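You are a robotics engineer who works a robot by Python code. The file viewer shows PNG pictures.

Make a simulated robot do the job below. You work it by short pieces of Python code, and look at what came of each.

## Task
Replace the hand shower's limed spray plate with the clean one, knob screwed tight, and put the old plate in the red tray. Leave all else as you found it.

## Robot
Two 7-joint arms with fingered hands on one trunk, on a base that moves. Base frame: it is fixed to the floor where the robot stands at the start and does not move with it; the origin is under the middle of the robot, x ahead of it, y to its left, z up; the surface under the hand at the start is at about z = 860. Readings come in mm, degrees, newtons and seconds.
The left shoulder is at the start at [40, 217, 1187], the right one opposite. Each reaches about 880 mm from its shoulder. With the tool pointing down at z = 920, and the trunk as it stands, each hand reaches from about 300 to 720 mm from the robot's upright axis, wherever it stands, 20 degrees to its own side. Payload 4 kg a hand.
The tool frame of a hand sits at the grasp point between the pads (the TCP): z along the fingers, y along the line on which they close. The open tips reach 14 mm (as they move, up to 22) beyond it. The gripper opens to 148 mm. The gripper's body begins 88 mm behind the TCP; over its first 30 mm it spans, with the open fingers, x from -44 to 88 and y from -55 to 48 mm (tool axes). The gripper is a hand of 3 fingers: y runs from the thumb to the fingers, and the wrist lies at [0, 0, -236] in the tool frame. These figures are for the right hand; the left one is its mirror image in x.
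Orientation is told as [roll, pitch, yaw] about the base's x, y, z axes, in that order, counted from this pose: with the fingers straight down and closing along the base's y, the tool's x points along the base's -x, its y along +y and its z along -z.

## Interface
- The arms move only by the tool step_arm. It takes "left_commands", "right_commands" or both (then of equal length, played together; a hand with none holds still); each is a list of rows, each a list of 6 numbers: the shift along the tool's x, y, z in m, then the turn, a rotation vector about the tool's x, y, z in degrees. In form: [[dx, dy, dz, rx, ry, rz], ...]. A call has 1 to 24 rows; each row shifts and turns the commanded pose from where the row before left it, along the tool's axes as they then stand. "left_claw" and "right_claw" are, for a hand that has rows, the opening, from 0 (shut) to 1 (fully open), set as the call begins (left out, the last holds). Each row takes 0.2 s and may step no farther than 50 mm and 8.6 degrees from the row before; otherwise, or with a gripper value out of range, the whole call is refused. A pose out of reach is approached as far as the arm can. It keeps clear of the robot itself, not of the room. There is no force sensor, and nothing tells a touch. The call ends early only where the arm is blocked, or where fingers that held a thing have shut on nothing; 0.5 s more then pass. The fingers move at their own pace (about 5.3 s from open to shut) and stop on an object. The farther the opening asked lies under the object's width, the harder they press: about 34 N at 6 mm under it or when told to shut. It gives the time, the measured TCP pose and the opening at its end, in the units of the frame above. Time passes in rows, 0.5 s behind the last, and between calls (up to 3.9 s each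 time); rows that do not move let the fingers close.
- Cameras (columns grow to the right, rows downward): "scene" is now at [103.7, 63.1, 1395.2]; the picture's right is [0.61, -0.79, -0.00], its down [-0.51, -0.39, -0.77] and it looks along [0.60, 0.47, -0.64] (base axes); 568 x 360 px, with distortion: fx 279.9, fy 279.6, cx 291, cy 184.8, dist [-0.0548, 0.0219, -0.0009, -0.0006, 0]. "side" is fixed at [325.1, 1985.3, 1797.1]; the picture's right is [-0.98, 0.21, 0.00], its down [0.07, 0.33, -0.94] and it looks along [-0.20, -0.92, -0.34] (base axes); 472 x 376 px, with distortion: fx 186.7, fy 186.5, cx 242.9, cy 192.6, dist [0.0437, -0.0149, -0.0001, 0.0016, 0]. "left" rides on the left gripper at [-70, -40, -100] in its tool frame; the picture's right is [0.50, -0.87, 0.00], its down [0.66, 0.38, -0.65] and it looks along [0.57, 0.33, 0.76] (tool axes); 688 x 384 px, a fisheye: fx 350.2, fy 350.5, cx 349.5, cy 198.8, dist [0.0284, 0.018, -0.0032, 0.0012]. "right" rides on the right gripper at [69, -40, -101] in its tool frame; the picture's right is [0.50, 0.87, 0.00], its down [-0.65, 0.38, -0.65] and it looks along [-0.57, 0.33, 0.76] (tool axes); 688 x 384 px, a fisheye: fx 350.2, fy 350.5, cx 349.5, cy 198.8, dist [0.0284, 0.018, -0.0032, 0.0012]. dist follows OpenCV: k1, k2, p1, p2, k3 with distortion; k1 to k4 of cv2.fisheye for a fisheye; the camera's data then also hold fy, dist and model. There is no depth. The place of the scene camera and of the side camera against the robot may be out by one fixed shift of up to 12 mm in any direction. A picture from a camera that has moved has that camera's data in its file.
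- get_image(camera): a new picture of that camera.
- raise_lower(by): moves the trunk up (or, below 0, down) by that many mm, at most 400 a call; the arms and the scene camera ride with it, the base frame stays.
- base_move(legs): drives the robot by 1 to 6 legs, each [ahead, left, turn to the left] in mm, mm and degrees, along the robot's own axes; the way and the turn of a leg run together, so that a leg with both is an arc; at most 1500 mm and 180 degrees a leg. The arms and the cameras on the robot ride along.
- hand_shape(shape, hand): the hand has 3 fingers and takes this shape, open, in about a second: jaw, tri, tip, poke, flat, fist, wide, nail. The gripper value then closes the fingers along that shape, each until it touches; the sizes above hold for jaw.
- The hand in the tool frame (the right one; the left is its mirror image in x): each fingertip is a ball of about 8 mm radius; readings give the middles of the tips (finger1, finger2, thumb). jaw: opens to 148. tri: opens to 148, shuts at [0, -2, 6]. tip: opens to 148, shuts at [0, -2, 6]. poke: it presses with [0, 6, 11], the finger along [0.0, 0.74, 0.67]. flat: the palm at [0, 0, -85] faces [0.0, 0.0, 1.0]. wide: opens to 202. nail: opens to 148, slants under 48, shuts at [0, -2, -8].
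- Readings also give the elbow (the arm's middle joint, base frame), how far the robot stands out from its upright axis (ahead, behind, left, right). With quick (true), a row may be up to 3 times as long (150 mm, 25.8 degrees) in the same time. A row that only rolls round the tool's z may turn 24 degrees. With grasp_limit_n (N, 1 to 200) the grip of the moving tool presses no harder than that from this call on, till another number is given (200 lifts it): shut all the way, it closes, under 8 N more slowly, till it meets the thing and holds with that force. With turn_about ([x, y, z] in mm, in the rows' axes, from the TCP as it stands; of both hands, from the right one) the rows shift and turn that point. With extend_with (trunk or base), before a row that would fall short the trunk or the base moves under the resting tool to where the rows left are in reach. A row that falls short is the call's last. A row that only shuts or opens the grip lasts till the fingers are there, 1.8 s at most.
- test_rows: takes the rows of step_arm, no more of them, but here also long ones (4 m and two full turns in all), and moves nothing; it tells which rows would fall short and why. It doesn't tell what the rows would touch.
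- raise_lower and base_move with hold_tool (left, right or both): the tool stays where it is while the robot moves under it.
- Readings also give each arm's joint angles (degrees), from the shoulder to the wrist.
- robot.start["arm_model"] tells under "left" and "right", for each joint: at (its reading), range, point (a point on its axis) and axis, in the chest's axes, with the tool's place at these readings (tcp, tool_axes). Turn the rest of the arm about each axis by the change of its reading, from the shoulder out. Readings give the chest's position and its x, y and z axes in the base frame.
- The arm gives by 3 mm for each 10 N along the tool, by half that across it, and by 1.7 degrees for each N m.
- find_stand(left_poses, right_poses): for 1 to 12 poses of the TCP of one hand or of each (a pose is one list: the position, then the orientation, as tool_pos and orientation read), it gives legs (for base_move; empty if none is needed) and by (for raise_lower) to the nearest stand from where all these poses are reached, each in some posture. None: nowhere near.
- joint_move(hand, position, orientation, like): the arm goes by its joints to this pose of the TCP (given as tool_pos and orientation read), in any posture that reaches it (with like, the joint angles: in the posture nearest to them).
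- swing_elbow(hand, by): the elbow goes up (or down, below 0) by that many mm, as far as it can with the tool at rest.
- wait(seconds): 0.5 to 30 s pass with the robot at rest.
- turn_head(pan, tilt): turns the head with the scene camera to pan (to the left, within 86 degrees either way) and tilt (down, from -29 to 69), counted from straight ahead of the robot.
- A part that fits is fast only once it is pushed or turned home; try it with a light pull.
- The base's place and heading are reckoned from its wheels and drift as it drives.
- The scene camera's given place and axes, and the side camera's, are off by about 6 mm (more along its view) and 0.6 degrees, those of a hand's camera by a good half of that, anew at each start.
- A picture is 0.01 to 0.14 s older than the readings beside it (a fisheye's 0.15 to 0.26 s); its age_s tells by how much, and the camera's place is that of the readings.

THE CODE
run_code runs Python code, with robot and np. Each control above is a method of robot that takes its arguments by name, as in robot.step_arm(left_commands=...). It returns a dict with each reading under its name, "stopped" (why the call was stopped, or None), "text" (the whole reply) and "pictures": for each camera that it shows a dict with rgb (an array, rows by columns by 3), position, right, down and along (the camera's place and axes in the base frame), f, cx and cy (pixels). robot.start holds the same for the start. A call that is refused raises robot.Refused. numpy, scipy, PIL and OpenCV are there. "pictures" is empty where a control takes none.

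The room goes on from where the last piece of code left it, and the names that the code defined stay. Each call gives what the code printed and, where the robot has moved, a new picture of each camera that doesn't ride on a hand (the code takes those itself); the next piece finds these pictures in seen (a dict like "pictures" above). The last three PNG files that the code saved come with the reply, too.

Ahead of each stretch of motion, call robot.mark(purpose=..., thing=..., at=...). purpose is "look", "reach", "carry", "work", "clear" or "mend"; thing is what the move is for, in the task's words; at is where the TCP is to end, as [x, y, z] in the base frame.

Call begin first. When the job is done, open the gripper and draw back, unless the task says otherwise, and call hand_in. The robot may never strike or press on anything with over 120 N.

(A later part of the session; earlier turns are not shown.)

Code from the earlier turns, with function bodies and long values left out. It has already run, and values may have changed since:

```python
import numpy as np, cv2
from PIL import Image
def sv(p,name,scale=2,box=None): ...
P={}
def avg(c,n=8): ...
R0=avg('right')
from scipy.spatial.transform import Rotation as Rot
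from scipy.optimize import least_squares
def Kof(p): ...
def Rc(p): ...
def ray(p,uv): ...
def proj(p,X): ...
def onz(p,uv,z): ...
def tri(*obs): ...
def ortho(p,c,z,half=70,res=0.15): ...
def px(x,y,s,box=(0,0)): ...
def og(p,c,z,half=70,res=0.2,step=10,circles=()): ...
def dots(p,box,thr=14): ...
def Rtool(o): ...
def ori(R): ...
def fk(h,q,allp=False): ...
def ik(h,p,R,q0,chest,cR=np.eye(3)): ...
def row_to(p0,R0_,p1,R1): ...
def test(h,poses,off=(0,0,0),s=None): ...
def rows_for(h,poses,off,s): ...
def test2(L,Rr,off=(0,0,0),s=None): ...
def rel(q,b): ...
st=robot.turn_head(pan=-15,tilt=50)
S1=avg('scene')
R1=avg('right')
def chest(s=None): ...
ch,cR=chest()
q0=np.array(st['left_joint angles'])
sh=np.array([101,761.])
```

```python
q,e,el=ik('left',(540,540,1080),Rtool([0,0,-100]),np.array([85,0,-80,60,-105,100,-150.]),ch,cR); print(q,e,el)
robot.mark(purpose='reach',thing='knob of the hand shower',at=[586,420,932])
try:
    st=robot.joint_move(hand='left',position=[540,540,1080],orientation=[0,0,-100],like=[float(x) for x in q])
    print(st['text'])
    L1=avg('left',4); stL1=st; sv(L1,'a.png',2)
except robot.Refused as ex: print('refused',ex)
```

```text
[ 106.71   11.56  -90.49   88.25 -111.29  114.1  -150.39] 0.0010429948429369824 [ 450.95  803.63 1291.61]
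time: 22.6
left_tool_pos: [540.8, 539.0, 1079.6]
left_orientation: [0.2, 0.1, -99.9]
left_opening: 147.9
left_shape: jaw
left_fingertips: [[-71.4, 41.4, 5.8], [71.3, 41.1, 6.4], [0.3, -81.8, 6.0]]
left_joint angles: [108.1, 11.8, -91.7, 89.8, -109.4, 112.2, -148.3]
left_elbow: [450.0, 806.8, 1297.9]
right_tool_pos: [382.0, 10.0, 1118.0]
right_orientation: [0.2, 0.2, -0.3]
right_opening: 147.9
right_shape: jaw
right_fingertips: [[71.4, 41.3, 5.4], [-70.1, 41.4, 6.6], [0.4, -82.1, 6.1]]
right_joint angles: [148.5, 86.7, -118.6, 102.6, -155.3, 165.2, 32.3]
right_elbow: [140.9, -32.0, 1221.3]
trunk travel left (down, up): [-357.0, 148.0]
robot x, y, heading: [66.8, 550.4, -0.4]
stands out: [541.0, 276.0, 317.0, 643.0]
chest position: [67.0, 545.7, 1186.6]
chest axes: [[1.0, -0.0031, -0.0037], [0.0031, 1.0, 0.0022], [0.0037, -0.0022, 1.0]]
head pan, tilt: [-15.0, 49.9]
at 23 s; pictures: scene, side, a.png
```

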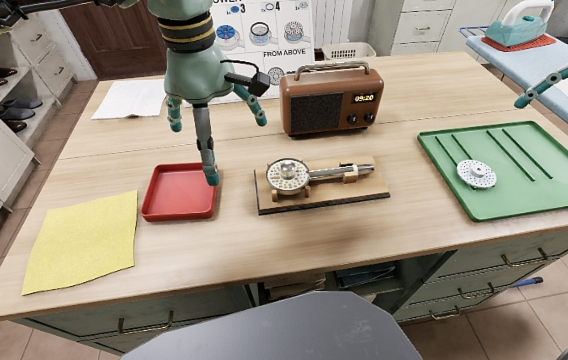

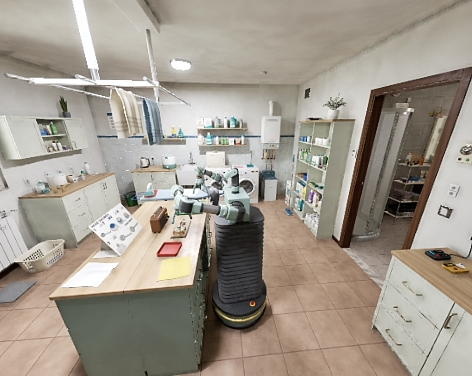

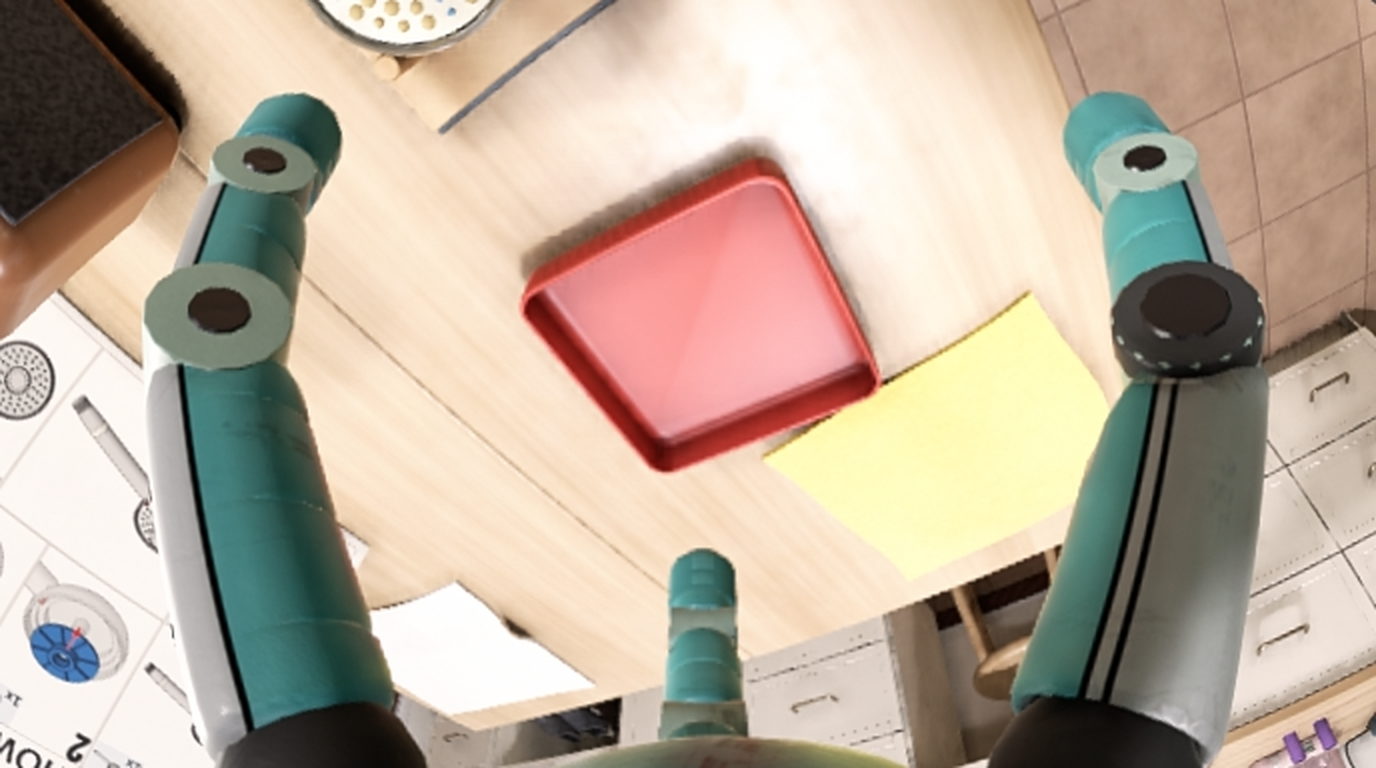

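```python
from scipy.interpolate import PchipInterpolator
CMD={'left':np.array([540,540,1080,0,0,-100.]),'right':np.array(st['right_tool_pos']+st['right_orientation'])}
def meas(h,s=None):
    s=s or st
    return np.array(list(s[h+'_tool_pos'])+list(s[h+'_orientation']))
def path(h,wps,n,ease=True):
    W=np.array([CMD[h]]+[np.array(w,float) for w in wps])
    d=np.linalg.norm(np.diff(W[:,:3],axis=0),axis=1)+0.5*np.linalg.norm(np.diff(W[:,3:],axis=0),axis=1)+1e-6
    s=np.r_[0,np.cumsum(d)];s/=s[-1]
    t=np.arange(1,n+1)/n
    if ease: t=0.5*t+0.5*(3*t**2-2*t**3)
    return PchipInterpolator(s,W)(t)
def mkrows(h,poses):
    p=CMD[h][:3];R=Rtool(CMD[h][3:]);rows=[]
    for q in poses:
        R1=Rtool(q[3:]);rows.append([round(float(x),7) for x in row_to(p,R,q[:3],R1)]);p,R=np.array(q[:3]),R1
    return rows
def show(hs=('left','right')):
    print('t',st['time'],'stopped',st['stopped'])
    for h in hs: print(h,'cmd',CMD[h],'meas',meas(h),'open',st[h+'_opening'],'\n   q',st[h+'_joint angles'],'tips',st[h+'_fingertips'])
def go(left=None,right=None,dry=False,**kw):
    global st
    a={}
    if left is not None: a['left_commands']=mkrows('left',left)
    if right is not None: a['right_commands']=mkrows('right',right)
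    if dry: return robot.test_rows(**a)['text'].split('\n')[0]
    st=robot.step_arm(**a,**kw)
    if left is not None: CMD['left']=np.array(left[-1],float)
    if right is not None: CMD['right']=np.array(right[-1],float)
    show([h for h,v in (('left',left),('right',right)) if v is not None])
    if st['stopped']: print(st['text'])
    return st
OBS={}
def snap(name,c,n=4):
    p=avg(c,n); p['st']={k:v for k,v in st.items() if k!='pictures'}; p['cmd']={h:CMD[h].copy() for h in CMD}; p['cam']=c; OBS[name]=p; return p
pl=path('left',[[586,420,995,0,0,-104]],12); pr=path('right',[[475,175,1000,0,0,45]],12)
t=go(pl,pr,dry=True);print(t)
if t.startswith('every'):
    go(pl,pr,left_claw=0.5)
    print(st['text'])
    sv(snap('L2','left'),'a.png',2); sv(snap('R2','right'),'b.png',2)
```

```text
every row is in reach
t 26.4 stopped None
left cmd [ 586.  420.  995.    0.    0. -104.] meas [ 586.8  420.4  994.3    0.1    0.1 -104. ] open 73.5 
   q [99.6, -9.6, -97.4, 60.5, -110.7, 105.0, -157.7] tips [[-39.0, 22.6, 5.5], [39.1, 22.3, 6.2], [0.0, -44.7, 6.1]]
right cmd [ 475.  175. 1000.    0.    0.   45.] meas [ 473.2  174.9 1002.3   -0.2    0.2   44.9] open 147.9 
   q [112.3, 68.7, -107.8, 115.9, -117.0, 108.8, 55.9] tips [[71.4, 41.3, 5.4], [-70.1, 41.4, 6.6], [0.4, -82.1, 6.1]]
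time: 26.4
left_tool_pos: [586.8, 420.4, 994.3]
left_orientation: [0.1, 0.1, -104.0]
left_opening: 73.5
left_shape: jaw
left_fingertips: [[-39.0, 22.6, 5.5], [39.1, 22.3, 6.2], [0.0, -44.7, 6.1]]
left_joint angles: [99.6, -9.6, -97.4, 60.5, -110.7, 105.0, -157.7]
left_elbow: [457.2, 672.5, 1240.0]
right_tool_pos: [473.2, 174.9, 1002.3]
right_orientation: [-0.2, 0.2, 44.9]
right_opening: 147.9
right_shape: jaw
right_fingertips: [[71.4, 41.3, 5.4], [-70.1, 41.4, 6.6], [0.4, -82.1, 6.1]]
right_joint angles: [112.3, 68.7, -107.8, 115.9, -117.0, 108.8, 55.9]
right_elbow: [253.0, 2.9, 1238.9]
left joints allow a turn about the tool's z of: [10.0, -350.0]
right joints allow a turn about the tool's z of: [120.0, -230.0]
trunk travel left (down, up): [-357.0, 148.0]
robot x, y, heading: [66.8, 550.4, -0.4]
stands out: [583.0, 276.0, 277.0, 622.0]
chest position: [67.8, 545.4, 1187.0]
chest axes: [[1.0, -0.0031, -0.0044], [0.0031, 1.0, 0.0024], [0.0043, -0.0024, 1.0]]
head pan, tilt: [-15.0, 49.9]
at 26 s; pictures: scene, side, a.png, b.png
```

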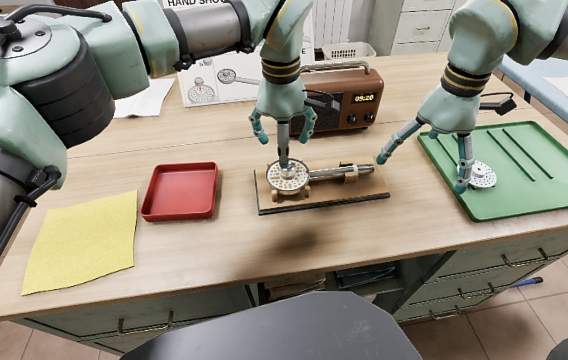

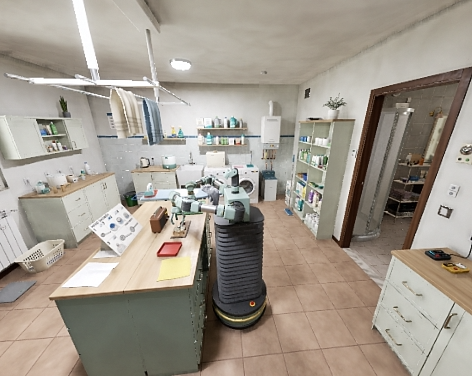

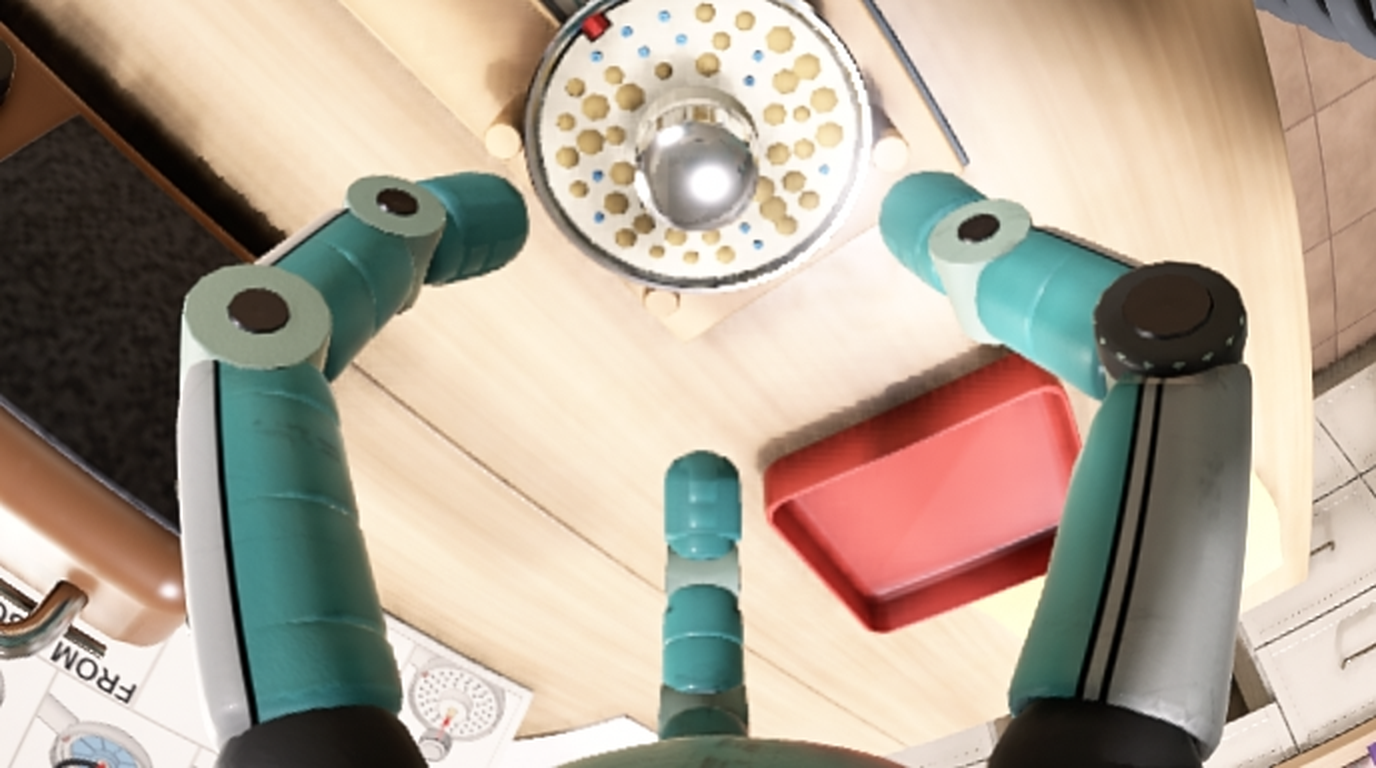

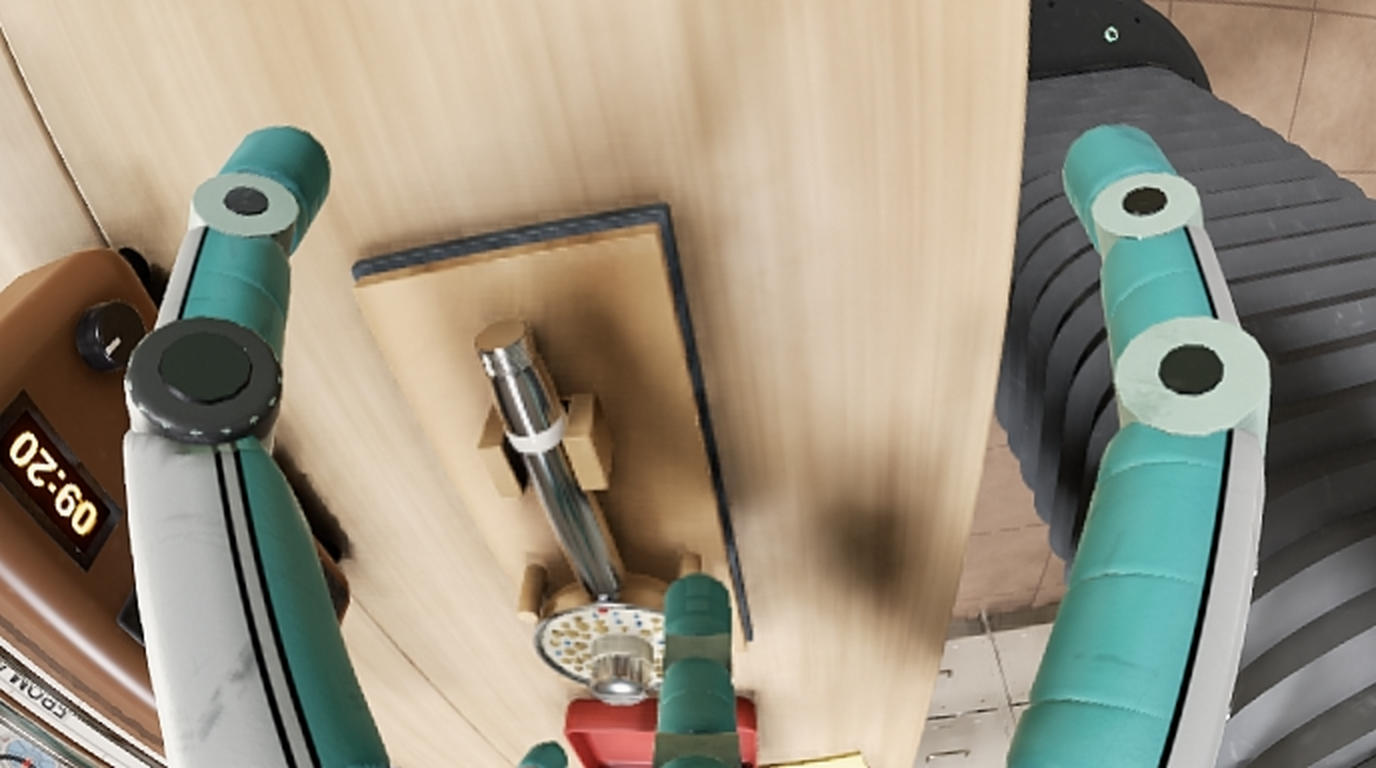

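```python
CMD['right']=np.array([473.2,174.9,1002.3,-0.2,0.2,44.9])
L2=OBS['L2'];R2=OBS['R2']
def toolpose(p):
    h=p['cam']; return np.array(p['st'][h+'_tool_pos']),Rtool(p['st'][h+'_orientation'])
for nm,p,s,c in [('L1',L1,stL1,'left'),('R0',R0,robot.start,'right'),('L0',P['left'],robot.start,'left')]:
    p['st']={k:v for k,v in s.items() if k!='pictures'};p['cam']=c;OBS[nm]=p
for nm in ['L0','L1','L2','R0','R2']:
    p=OBS[nm];t,R=toolpose(p); print(nm,R.T@(p['position']-t),(R.T@Rc(p)).T.ravel().round(4).tolist())
def sph(p,c,r,n=60):
    d=c-p['position'];L=np.linalg.norm(d);d=d/L;a=np.cross(d,[0.3,.2,1]);a/=np.linalg.norm(a);b=np.cross(d,a)
    t=np.linspace(0,2*np.pi,n);s=r/L
    return p['position']+L*(np.sqrt(1-s*s)*d+s*(np.cos(t)[:,None]*a+np.sin(t)[:,None]*b))
def circ(c,r,n=90):
    t=np.linspace(0,2*np.pi,n);return np.array(c)+r*np.c_[np.cos(t),np.sin(t),0*t]
def draw(p,curves=(),pts=(),box=None,s=2,name=None,labels=None):
    box=box or (0,0,p['rgb'].shape[1],p['rgb'].shape[0])
    im=Image.fromarray(p['rgb']).crop(box);im=np.array(im.resize((int(im.width*s),int(im.height*s)),Image.BICUBIC))
    cols=[(255,0,255),(255,0,0),(0,200,0),(0,0,255),(255,128,0),(0,200,200)]
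    for i,c in enumerate(curves):
        uv=(proj(p,c)-box[:2]+.5)*s-.5
        cv2.polylines(im,[(uv*16).astype(np.int32)],False,cols[i%6],1,cv2.LINE_AA,4)
    for i,q in enumerate(pts):
        uv=(np.array(q)-box[:2]+.5)*s-.5; cv2.drawMarker(im,tuple(int(round(x)) for x in uv),(255,0,0),cv2.MARKER_CROSS,7,1)
        if labels is not None: cv2.putText(im,str(labels[i]),(int(uv[0])+4,int(uv[1])-4),0,.4,(200,0,0),1)
    if name: Image.fromarray(im).save(name)
    return im
for nm,f in [('L2','a.png'),('R2','b.png'),('L1','c.png')]:
    p=OBS[nm];t,R=toolpose(p)
    draw(p,[sph(p,t+R@np.array(q),8) for q in p['st'][p['cam']+'_fingertips']],name=f)
```

```text
L0 [ -70.82  -40.08 -100.45] [0.5004, -0.8658, 0.0002, 0.6557, 0.3789, -0.6531, 0.5653, 0.3269, 0.7573]
L1 [ -69.1   -41.76 -101.27] [0.5009, -0.8655, -0.0011, 0.6547, 0.3797, -0.6536, 0.5661, 0.3267, 0.7568]
L2 [ -71.18  -41.71 -101.2 ] [0.4994, -0.8664, -0.0007, 0.6548, 0.378, -0.6545, 0.5673, 0.3264, 0.7561]
R0 [  69.76  -39.32 -100.44] [0.5, 0.866, 0.0006, -0.6533, 0.3777, -0.6561, -0.5685, 0.3277, 0.7546]
R2 [ 69.86 -40.49 -99.32] [0.4985, 0.8669, 0.0021, -0.6554, 0.3785, -0.6536, -0.5674, 0.3244, 0.7568]
at 26 s; pictures: a.png, b.png, c.png
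```

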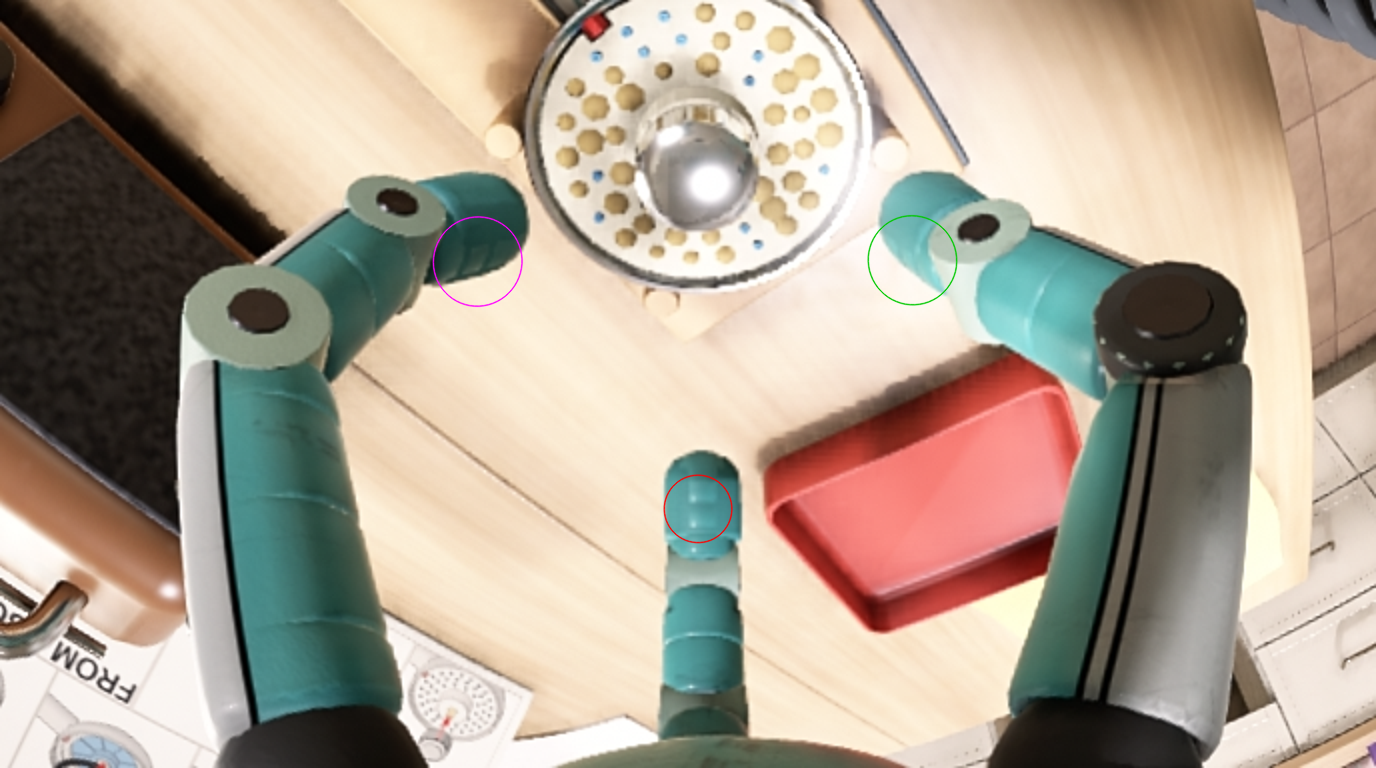

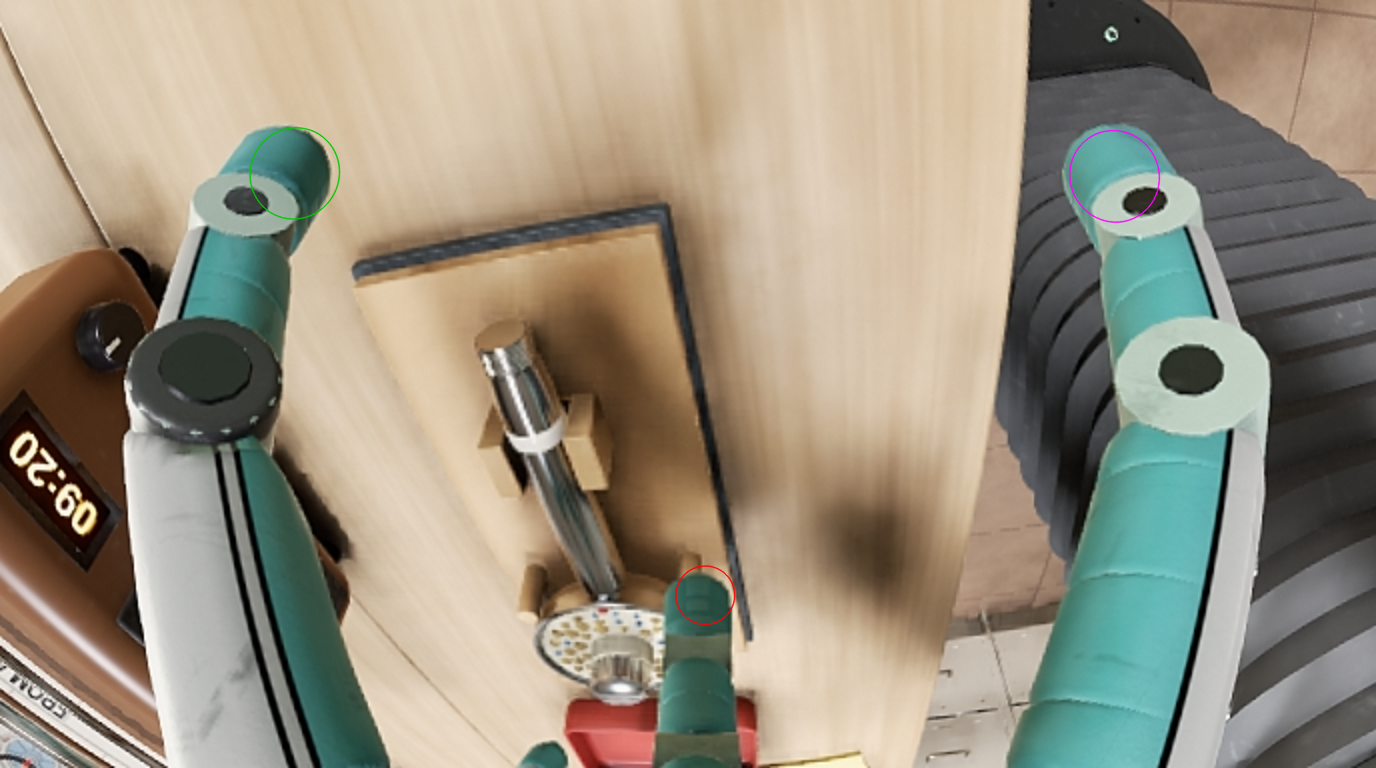

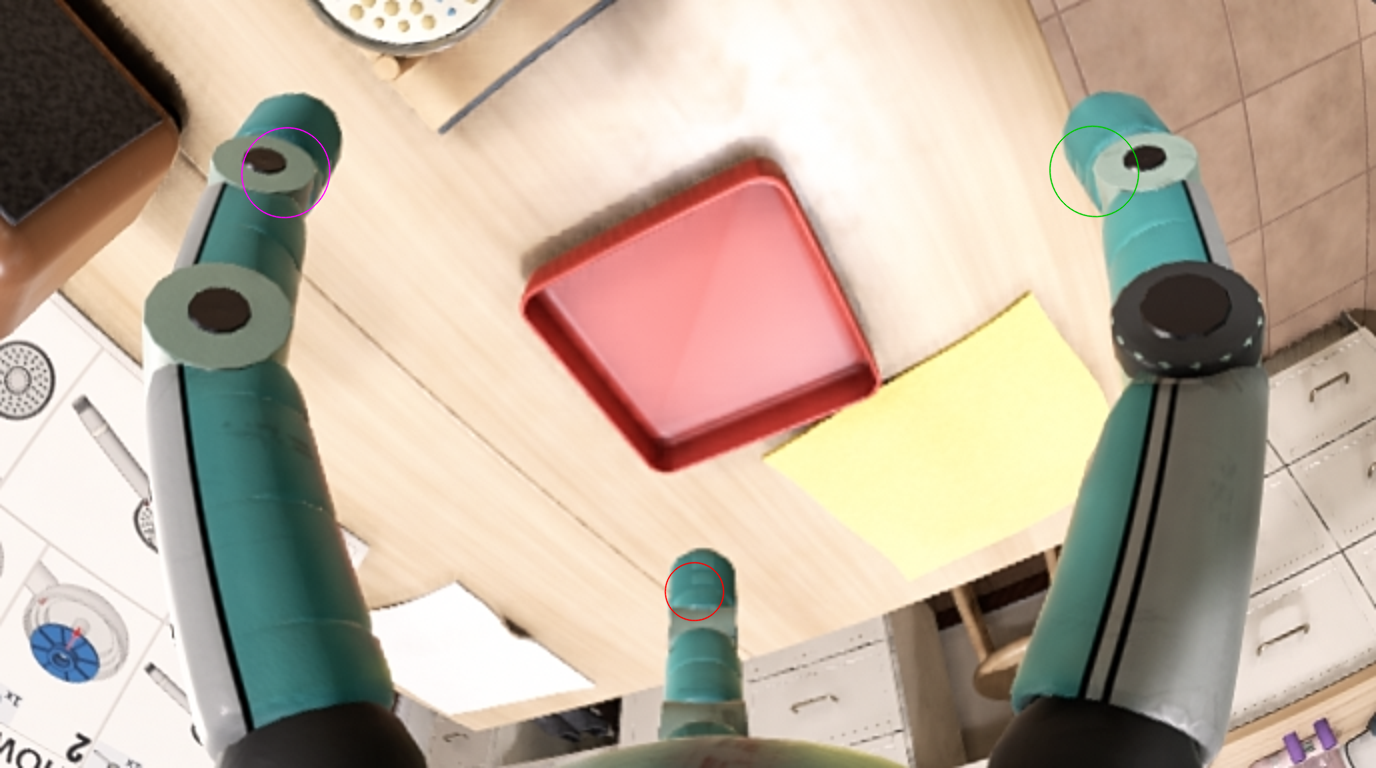

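```python
for nm,cm in [('L1',[540,540,1080,0,0,-100]),('L2',[586,420,995,0,0,-104])]:
    p=OBS[nm];R=Rtool(cm[3:]);print(nm,R.T@(p['position']-cm[:3]),(R.T@Rc(p)).T.ravel().round(4).tolist())
print([robot.get_image(camera='left')['pictures']['left']['position'] for i in range(3)])
def nomcam(h):
    s=-1 if h=='left' else 1
    a=np.radians(40.85); u=np.array([-s*np.cos(np.pi/6),.5,0]) # inward
    al=np.sin(a)*u+np.cos(a)*np.array([0,0,1.]); dn=np.cos(a)*u-np.sin(a)*np.array([0,0,1.]); rt=np.cross(dn,al)
    return (np.array([-70.0,-40.3,-100.4]) if h=='left' else np.array([69.4,-40,-100.6])),np.array([rt,dn,al]).T
def camtool(h,x):
    t,R=nomcam(h); p={k:L2[k] for k in ('f','fy','cx','cy','dist','model')}
    R2_=R@Rot.from_rotvec(x[3:],degrees=True).as_matrix()
    p.update(position=t+x[:3],right=R2_[:,0],down=R2_[:,1],along=R2_[:,2]); return p
TIPS=[('left',L2['st']['left_fingertips'],[(479,221),(703,487),(928,219)]),
      ('left',stL1['left_fingertips'],[(291,141),(702,580),(1113,140)]),
      ('right',R2['st']['right_fingertips'],[(1113,174),(698,604),(279,175)])]
KN={'left':[[(264,159),(1145,158)],[(219,310),(1185,305)]],'right':[[(246,201),(1145,201)],[(205,367),(1191,369)]]}
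def fingres(xl,xr,k):
    X={'left':xl,'right':xr};r=[]
    for h,T,uv in TIPS: r+=list((proj(camtool(h,X[h]),np.array(T))-np.array([px(*u,2) for u in uv])).ravel()/1.2)
    for h in X:
        t,R=nomcam(h);rt=R[:,0];inw=np.array([R[0,2],R[1,2],0]);inw/=np.linalg.norm(inw)
        for j in range(2):
            for sgn,u in zip((-1,1),KN[h][j]):
                r+=list((proj(camtool(h,X[h]),sgn*k[3*j]*rt+k[3*j+1]*inw+[0,0,k[3*j+2]])-px(*u,2))/1.5)
        r+=list(X[h][:3]/3.5)+list(X[h][3:]/.3)
    r+=list((k-[65,-48,-15,60,-48,-40])/10)
    return r
s=least_squares(lambda x:fingres(x[:6],x[6:12],x[12:]),np.r_[np.zeros(12),65,-48,-15,60,-48,-40])
print(s.x,np.round(s.fun,1))
CAL={'left':s.x[:6],'right':s.x[6:12]};KX=s.x[12:]
def tool_from_cam(p):
    t,R=nomcam(p['cam']);Rt=Rc(p)@R.T; return p['position']-Rt@t,Rt
def fix(p,x=None,tp=None):
    h=p['cam'];x=CAL[h] if x is None else x
    T,Rt=tp or tool_from_cam(p);c=camtool(h,x);q=dict(p)
    q.update(position=T+Rt@c['position'],right=Rt@c['right'],down=Rt@c['down'],along=Rt@c['along']);return q
print('key',tri((fix(L2),px(596,23,2)),(fix(R2),px(603,609,2))))
print('peg',tri((fix(L2),px(503,141,2)),(fix(R2),px(526,616,2))))
print('peg2',tri((fix(L2),px(661,303,2)),(fix(L1),px(386,68,2))))
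Image.fromarray(np.hstack([og(fix(L2),(586,420),908),og(fix(R2),(586,420),908)])).save('a.png')
draw(L2,box=(250,0,450,160),s=7,name='b.png')
draw(R2,box=(255,280,355,365),s=12,name='c.png')
```

```text
L1 [ -70.19  -41.03 -100.6 ] [0.4994, -0.8664, 0.0011, 0.6542, 0.3762, -0.6561, 0.568, 0.3283, 0.7547]
L2 [ -70.77  -41.2  -100.3 ] [0.4994, -0.8664, -0.0, 0.6536, 0.3768, -0.6563, 0.5686, 0.3278, 0.7545]
[array([ 528.9,  361.3, 1095.3]), array([ 528.9,  361.3, 1095.3]), array([ 528.9,  361.3, 1095.3])]
[  5.07   3.3   -1.59   0.09  -0.12   0.1   -0.75   0.69   3.78   0.25   0.22   0.08  64.91 -44.68 -12.9   54.92 -38.46 -44.11] [-0.2  0.7  0.6 -0.4 -1.1  0.9 -0.3 -0.5  0.6 -0.9 -0.5  0.2  1.4  0.7  0.7 -0.7  0.  -0.6 -0.4 -0.1 -0.3 -0.2  0.3 -0.6  1.1  0.6  1.4  0.9 -0.5
  0.3 -0.4  0.3  0.   0.3 -0.1 -0.1 -0.5  0.5 -1.3 -0.6 -0.2  0.2  1.1  0.8  0.7  0.3 -0.   0.3  0.2 -0.5  1.  -0.4]
key (array([576. , 371.3, 910.2]), [array([ 0.6, -0.3]), array([-0.3,  0. ])])
peg (array([620.6, 374.3, 906.9]), [array([ 0.1, -0.1]), array([-0.1,  0. ])])
peg2 (array([629.7, 446.3, 905.1]), [array([-0.1,  0.1]), array([ 0. , -0.1])])
at 26 s; pictures: a.png, b.png, c.png
```

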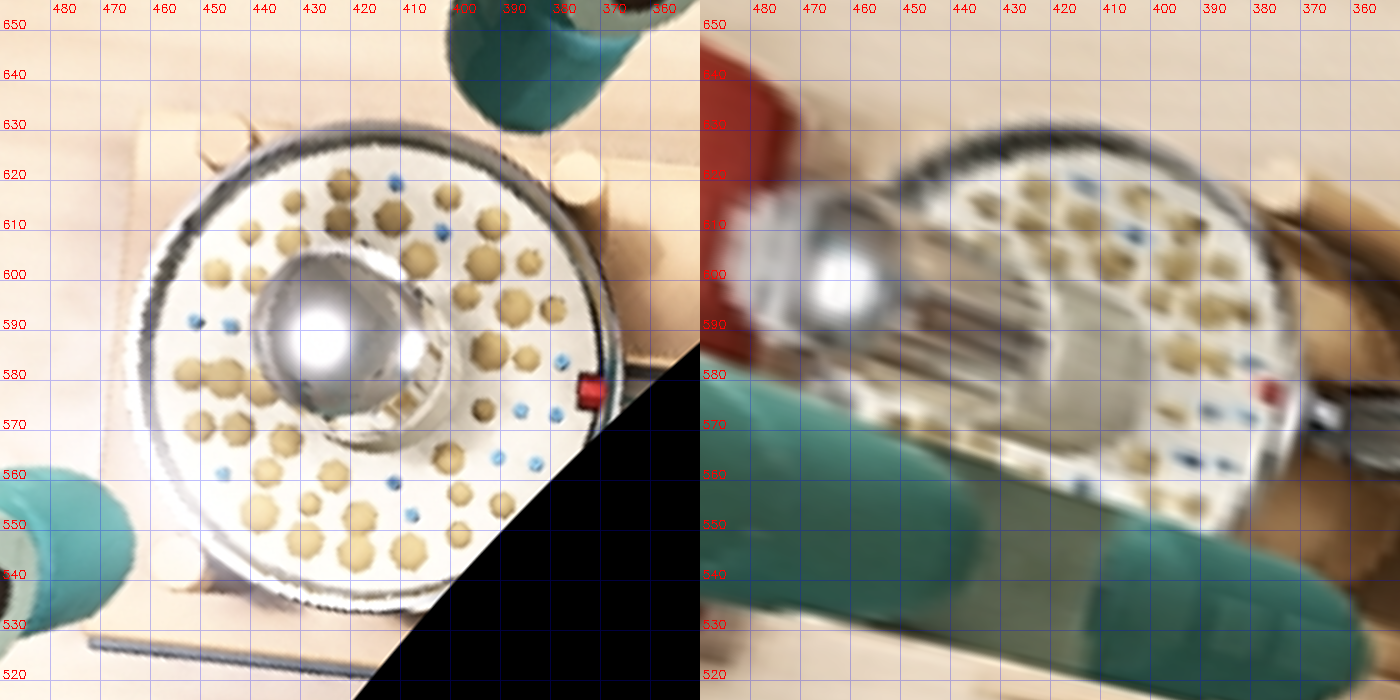

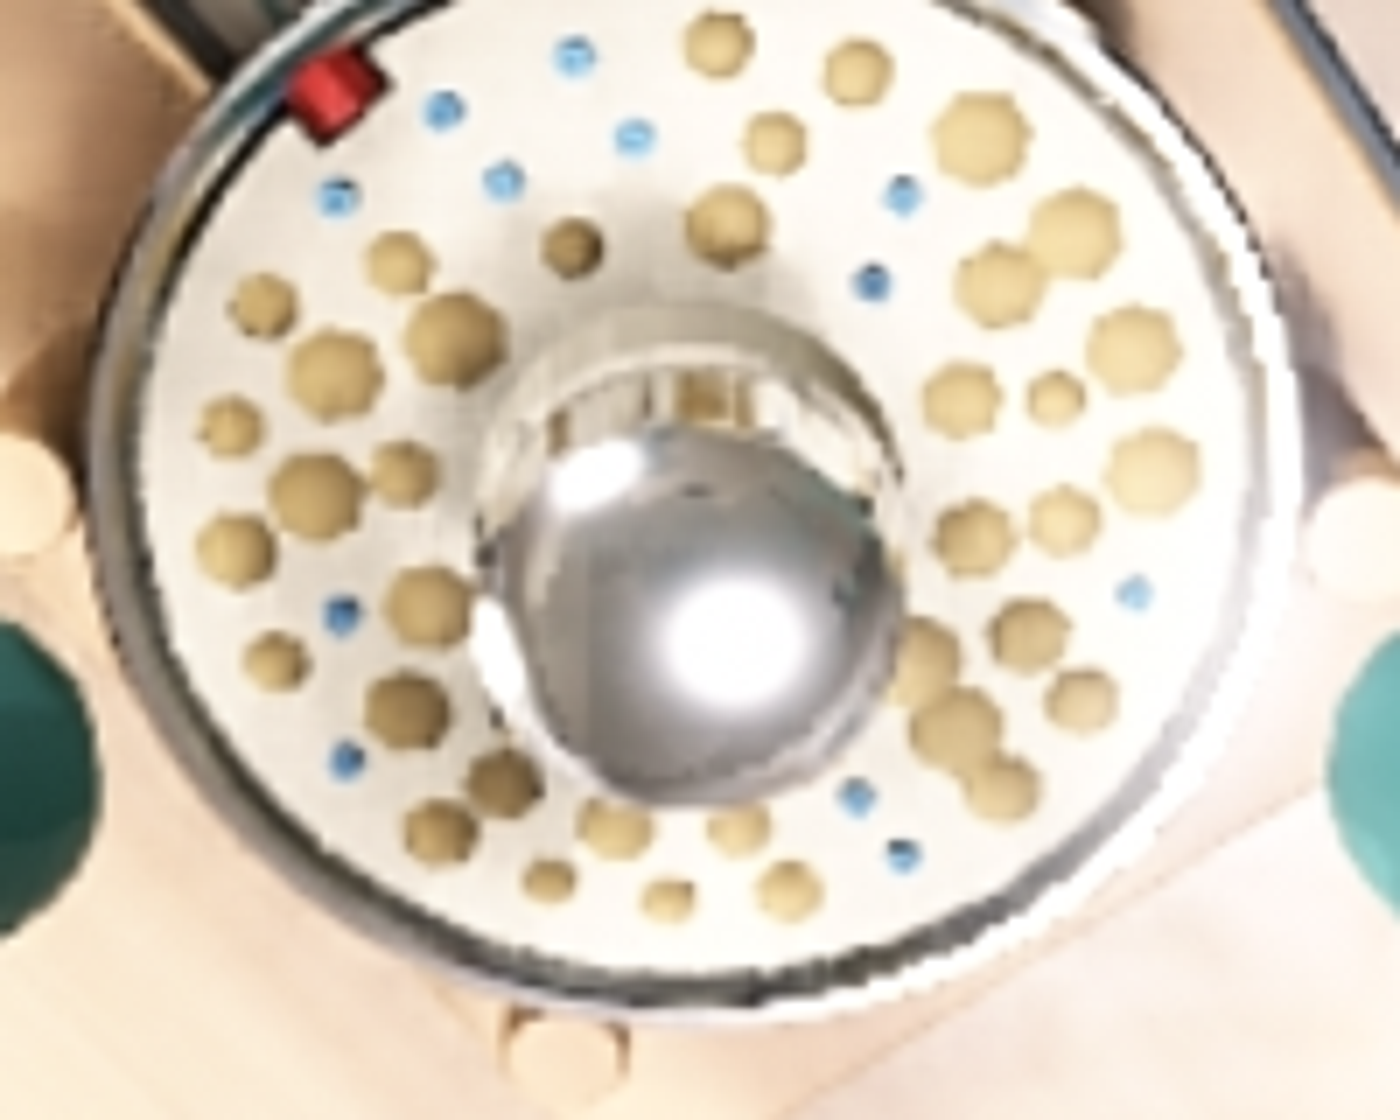

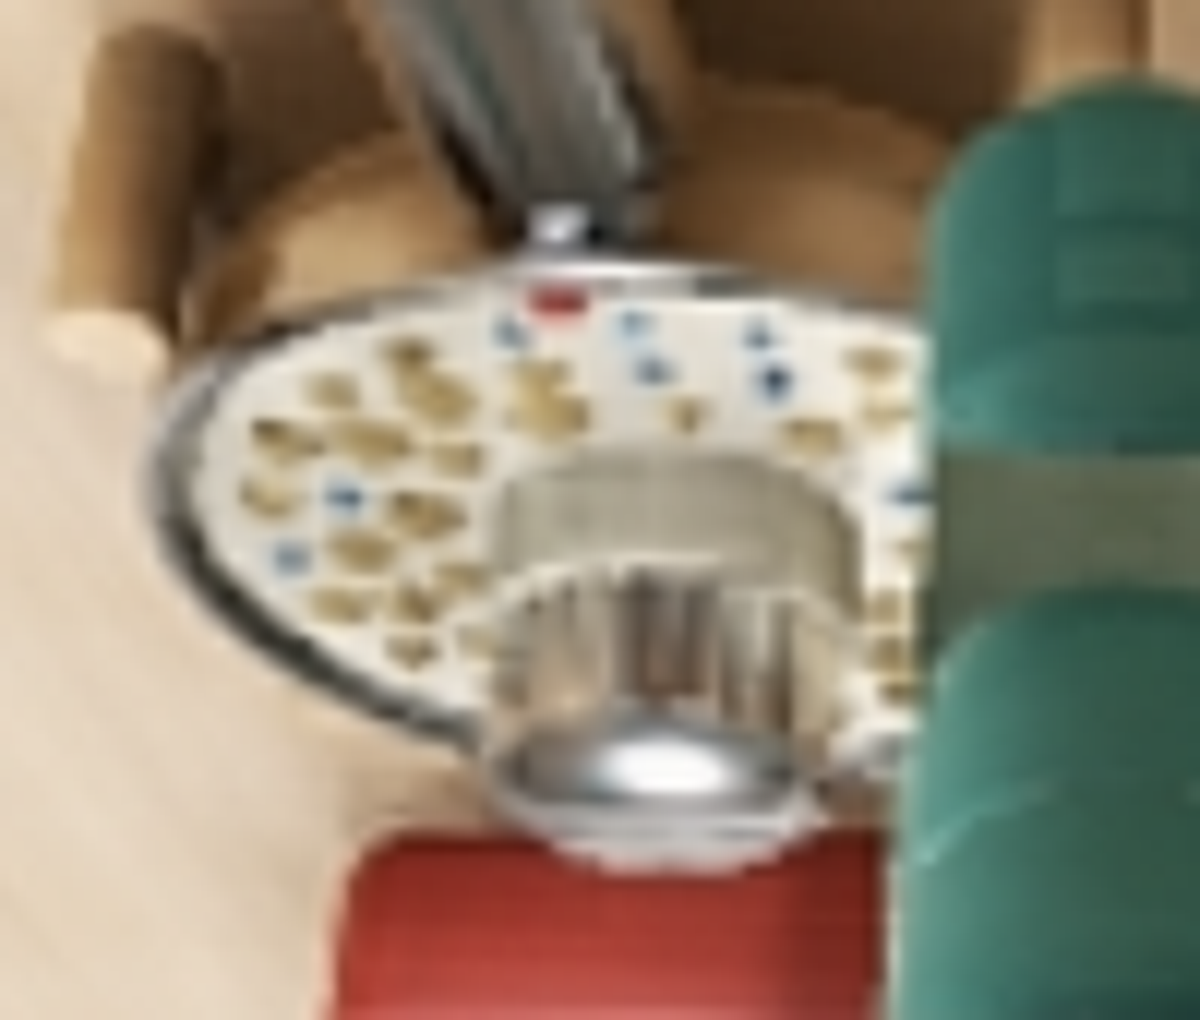

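```python
RING=[(22.7,12),(29.5,18),(36.5,22)]
def pattern(rs=None):
    rs=rs if rs is not None else [r for r,n in RING]
    return np.array([[r*np.cos((i+.5)*2*np.pi/n),r*np.sin((i+.5)*2*np.pi/n),0] for r,(_,n) in zip(rs,RING) for i in range(n)])
def plate_pts(x,rs=None):
    return pattern(rs)@Rot.from_euler('zyx',[x[3],x[5] if len(x)>4 else 0,x[4] if len(x)>4 else 0],degrees=True).as_matrix().T+x[:3]
def match(p,uv,x):
    U=proj(p,plate_pts(x));d=np.linalg.norm(U[None]-uv[:,None],axis=2);return d.argmin(1),d.min(1)
uL=np.array([px(*u,7,(250,0)) for u in [(574,55),(443,109),(338,196),(504,180),(634,136),(902,194),(871,283),(1134,592),(856,796),(902,854),(346,760),(341,613),(718,44),(857,72),(774,143),(573,247),(398,263),(263,305),(230,428),(236,549),(275,661),(439,833),(549,880),(668,900),(789,890),(1080,700),(1055,397),(1065,520),(1152,471),(1133,349),(980,139)]])
uR=np.array([px(*u,12,(255,280)) for u in [(512,333),(632,324),(758,337),(651,371),(773,381),(342,497),(290,558),(907,494),(685,414),(412,650)]])
x0=np.array([582.5,415.5,908,-96.5])
iL,d=match(fix(L2),uL,x0);iR,d2=match(fix(R2),uR,x0);print(d,d2)
def f(x): return np.r_[(proj(fix(L2),plate_pts(x[:6],x[6:])[iL])-uL).ravel(),(proj(fix(R2),plate_pts(x[:6],x[6:])[iR])-uR).ravel()]
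s=least_squares(f,np.r_[x0,0,0,22.7,29.5,36.5]);print(s.x,s.fun.std())
c=s.x[:2];z=s.x[2]-.5
cs=[circ([*c,z],17),circ([*c,z+10],17),circ([*c,z+10],14.5),circ([*c,z+24],14.5),circ([*c,z],44)]
draw(fix(L2),cs,box=(250,0,450,160),s=7,name='b.png')
draw(fix(R2),cs,box=(255,280,355,365),s=12,name='c.png');
```

```text
[3.28 3.12 2.84 2.89 3.17 2.76 2.21 1.51 0.45 0.48 1.49 2.02 2.9  2.88 2.81 2.32 2.91 3.02 2.57 2.19 2.06 1.28 0.99 0.69 0.61 1.04 2.32 1.8  2.03
 2.26 2.59] [0.52 0.62 0.88 0.64 0.88 0.19 0.64 1.48 1.14 0.63]
[581.82 414.28 909.16 -96.39  -0.3   -0.26  22.97  29.98  36.92] 0.294655407162563
at 26 s; pictures: b.png, c.png
```

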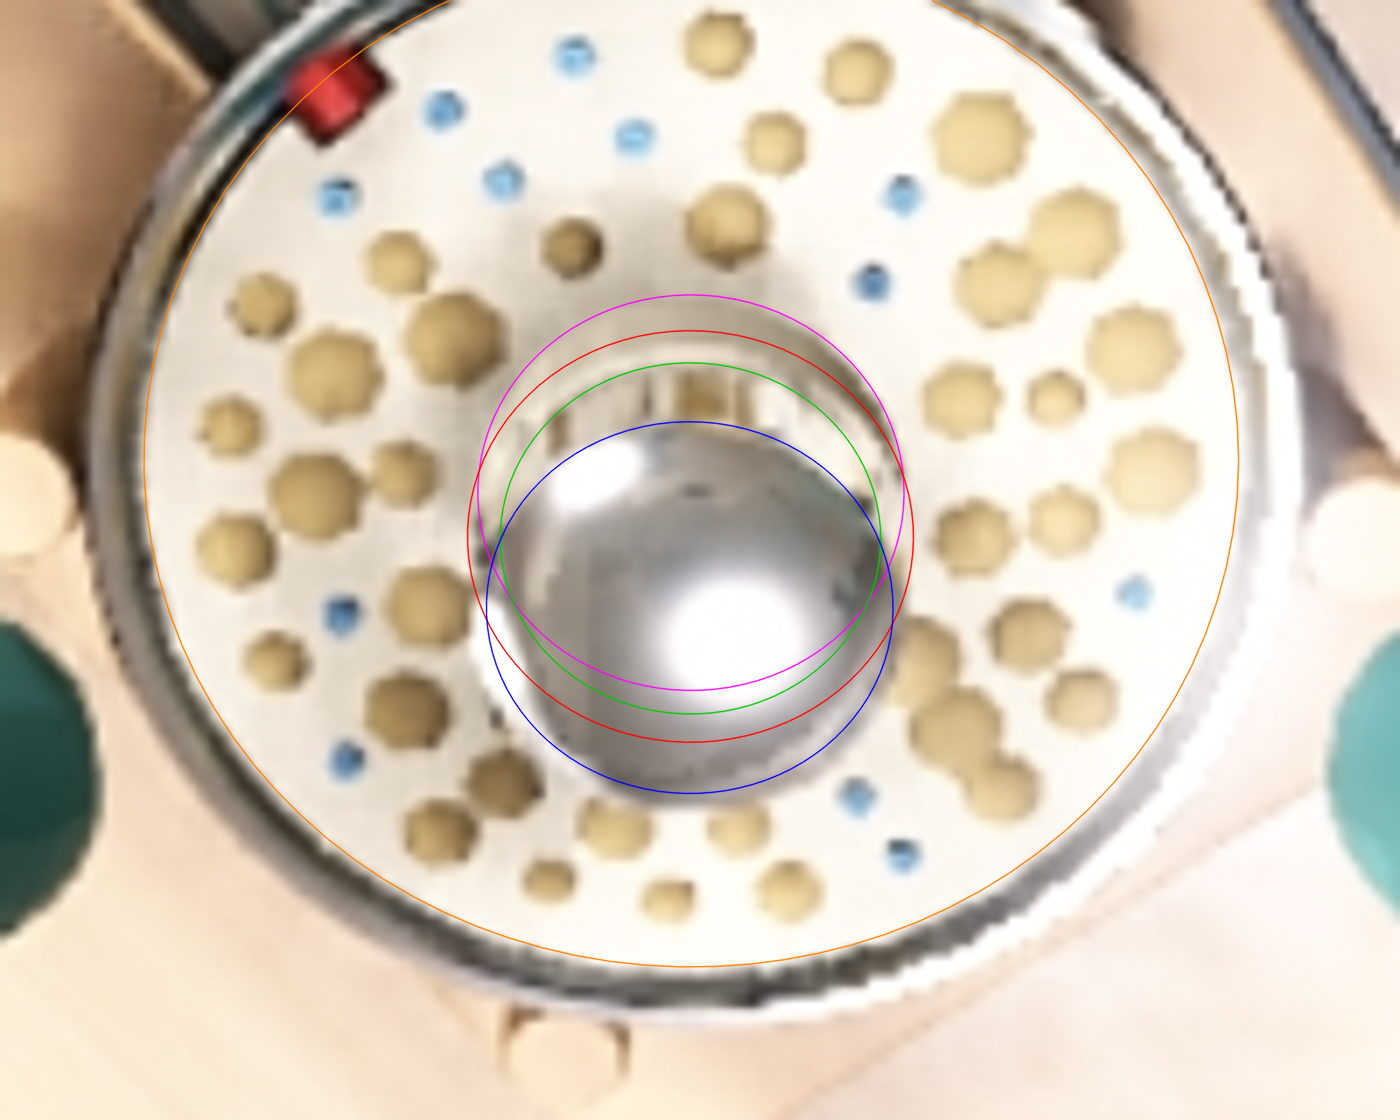

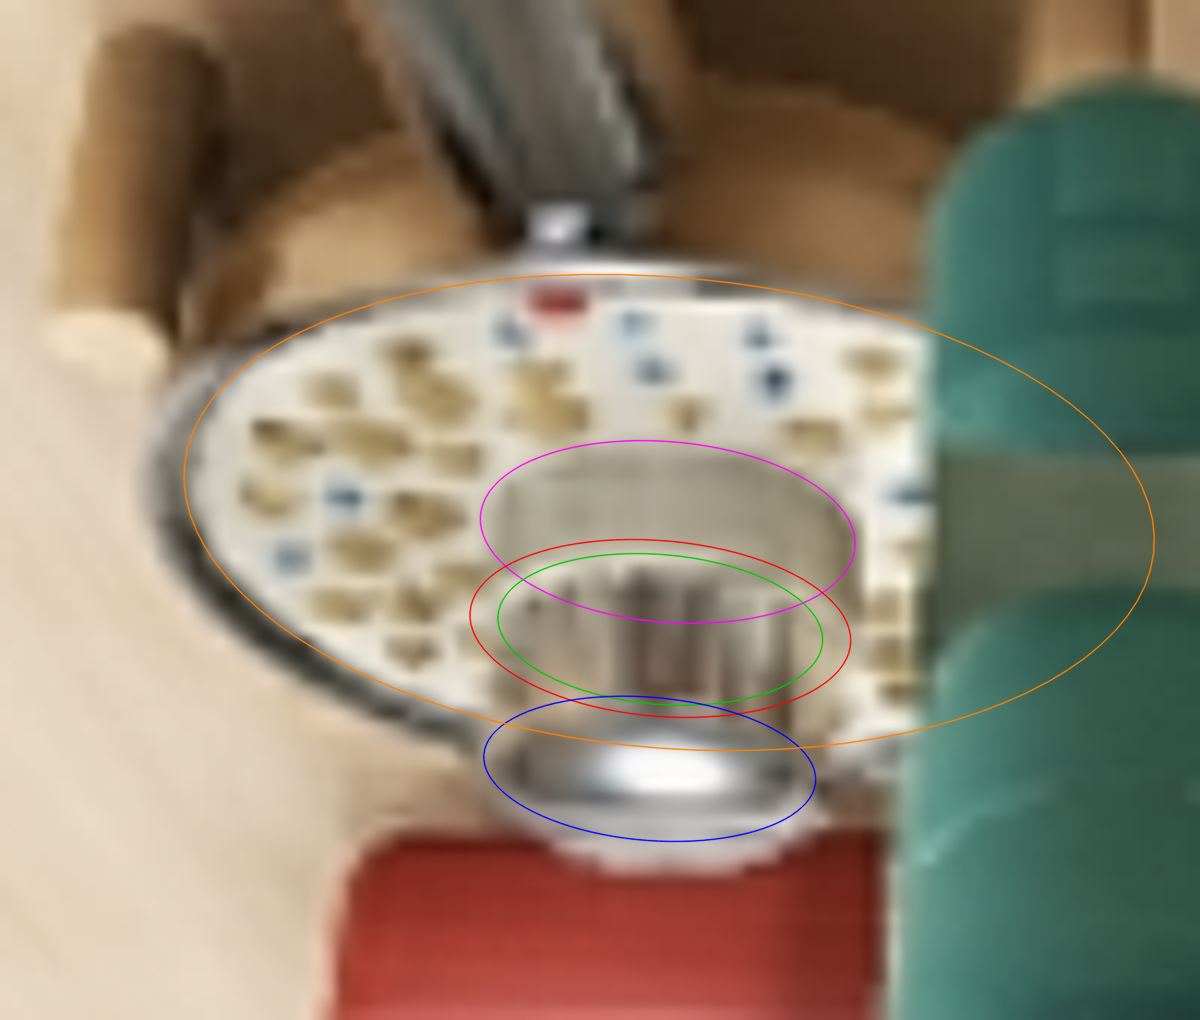

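```python
RING=[(23,12),(30,18),(37,22)]
HEAD=s.x[:4].copy()
T,Rt=tool_from_cam(L2);print(T,ori(Rt))
d=CMD['left'][:3]-T;print(d)
tgt=[HEAD[0]+d[0],HEAD[1]+d[1],935,0,0,-104]
go(path('left',[tgt],8),left_claw=0.31)
L3=snap('L3','left');R3=snap('R3','right')
def blobs(p,x,maxd=3.0,vis=None):
    # refine nozzle/lime spot centres near predicted places
    W=plate_pts(x);q=fix(p);out=[];idx=[]
    res=.2;im=ortho(q,x[:2],x[2],45,res).astype(np.float32);n=im.shape[0]
    from scipy import ndimage as ni
    blue=(im[...,2]-im[...,0])
    l,m=ni.label((blue>18)&(im[...,2]-im[...,1]>4))
    for k in range(1,m+1):
        a=(l==k).sum()*res*res
        if not 1.5<a<16: continue
        cy,cx=ni.center_of_mass(blue,l,k);w=np.array([x[0]-(cy-n/2+.5)*res,x[1]-(cx-n/2+.5)*res,x[2]])
        dd=np.linalg.norm(W[:,:2]-w[:2],axis=1)
        if dd.min()<maxd: out.append(proj(q,w));idx.append(dd.argmin())
    return np.array(idx),np.array(out)
def fitplate(p,x0,tilt=False,maxd=3.0):
    x=np.array(x0[:4],float)
    for it in range(2):
        i,uv=blobs(p,x,maxd);q=fix(p)
        s=least_squares(lambda x:(proj(q,plate_pts(x)[i])-uv).ravel(),np.r_[x[:4],0,0] if (tilt and it) else x[:4],loss='soft_l1',f_scale=.5);x=s.x
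    p['idx'],p['uv']=i,uv
    return x,len(i),round(s.fun.std(),2)
print(fitplate(L2,HEAD),fitplate(L3,HEAD));T,Rt=tool_from_cam(L3);print(T,ori(Rt))
x=fitplate(L3,HEAD)[0];print('offset',x[:3]-T)
c=x[:2];z=x[2]-.7
cs=[circ([*c,z],17),circ([*c,z+11],17),circ([*c,z+11],15),circ([*c,z+26],15),circ([*c,z],44)]+[sph(fix(L3),T+Rt@np.array(q),8) for q in st['left_fingertips']]
draw(fix(L3),cs,box=(200,40,500,320),s=4,name='b.png')
draw(fix(R3),box=(240,280,380,384),s=9,name='c.png');
```

```text
[585.1  419.72 995.14] [   0.08    0.15 -103.96]
[ 0.9   0.28 -0.14]
t 28.4 stopped None
left cmd [ 582.72  414.56  935.      0.      0.   -104.  ] meas [ 582.8  415.4  935.4    0.1    0.2 -104. ] open 45.5 
   q [93.0, -10.3, -98.3, 60.6, -114.6, 100.8, -154.5] tips [[-27.1, 15.4, 5.8], [27.2, 15.2, 5.7], [0.3, -31.6, 5.8]]
(array([581.93, 414.39, 909.89, -96.27]), 12, np.float64(0.09)) (array([583.62, 413.85, 908.22, -96.3 ]), 10, np.float64(0.13))
[584.19 413.94 934.74] [   0.03    0.18 -104.02]
offset [ -0.57  -0.09 -26.52]
at 28 s; pictures: scene, side, b.png, c.png
```

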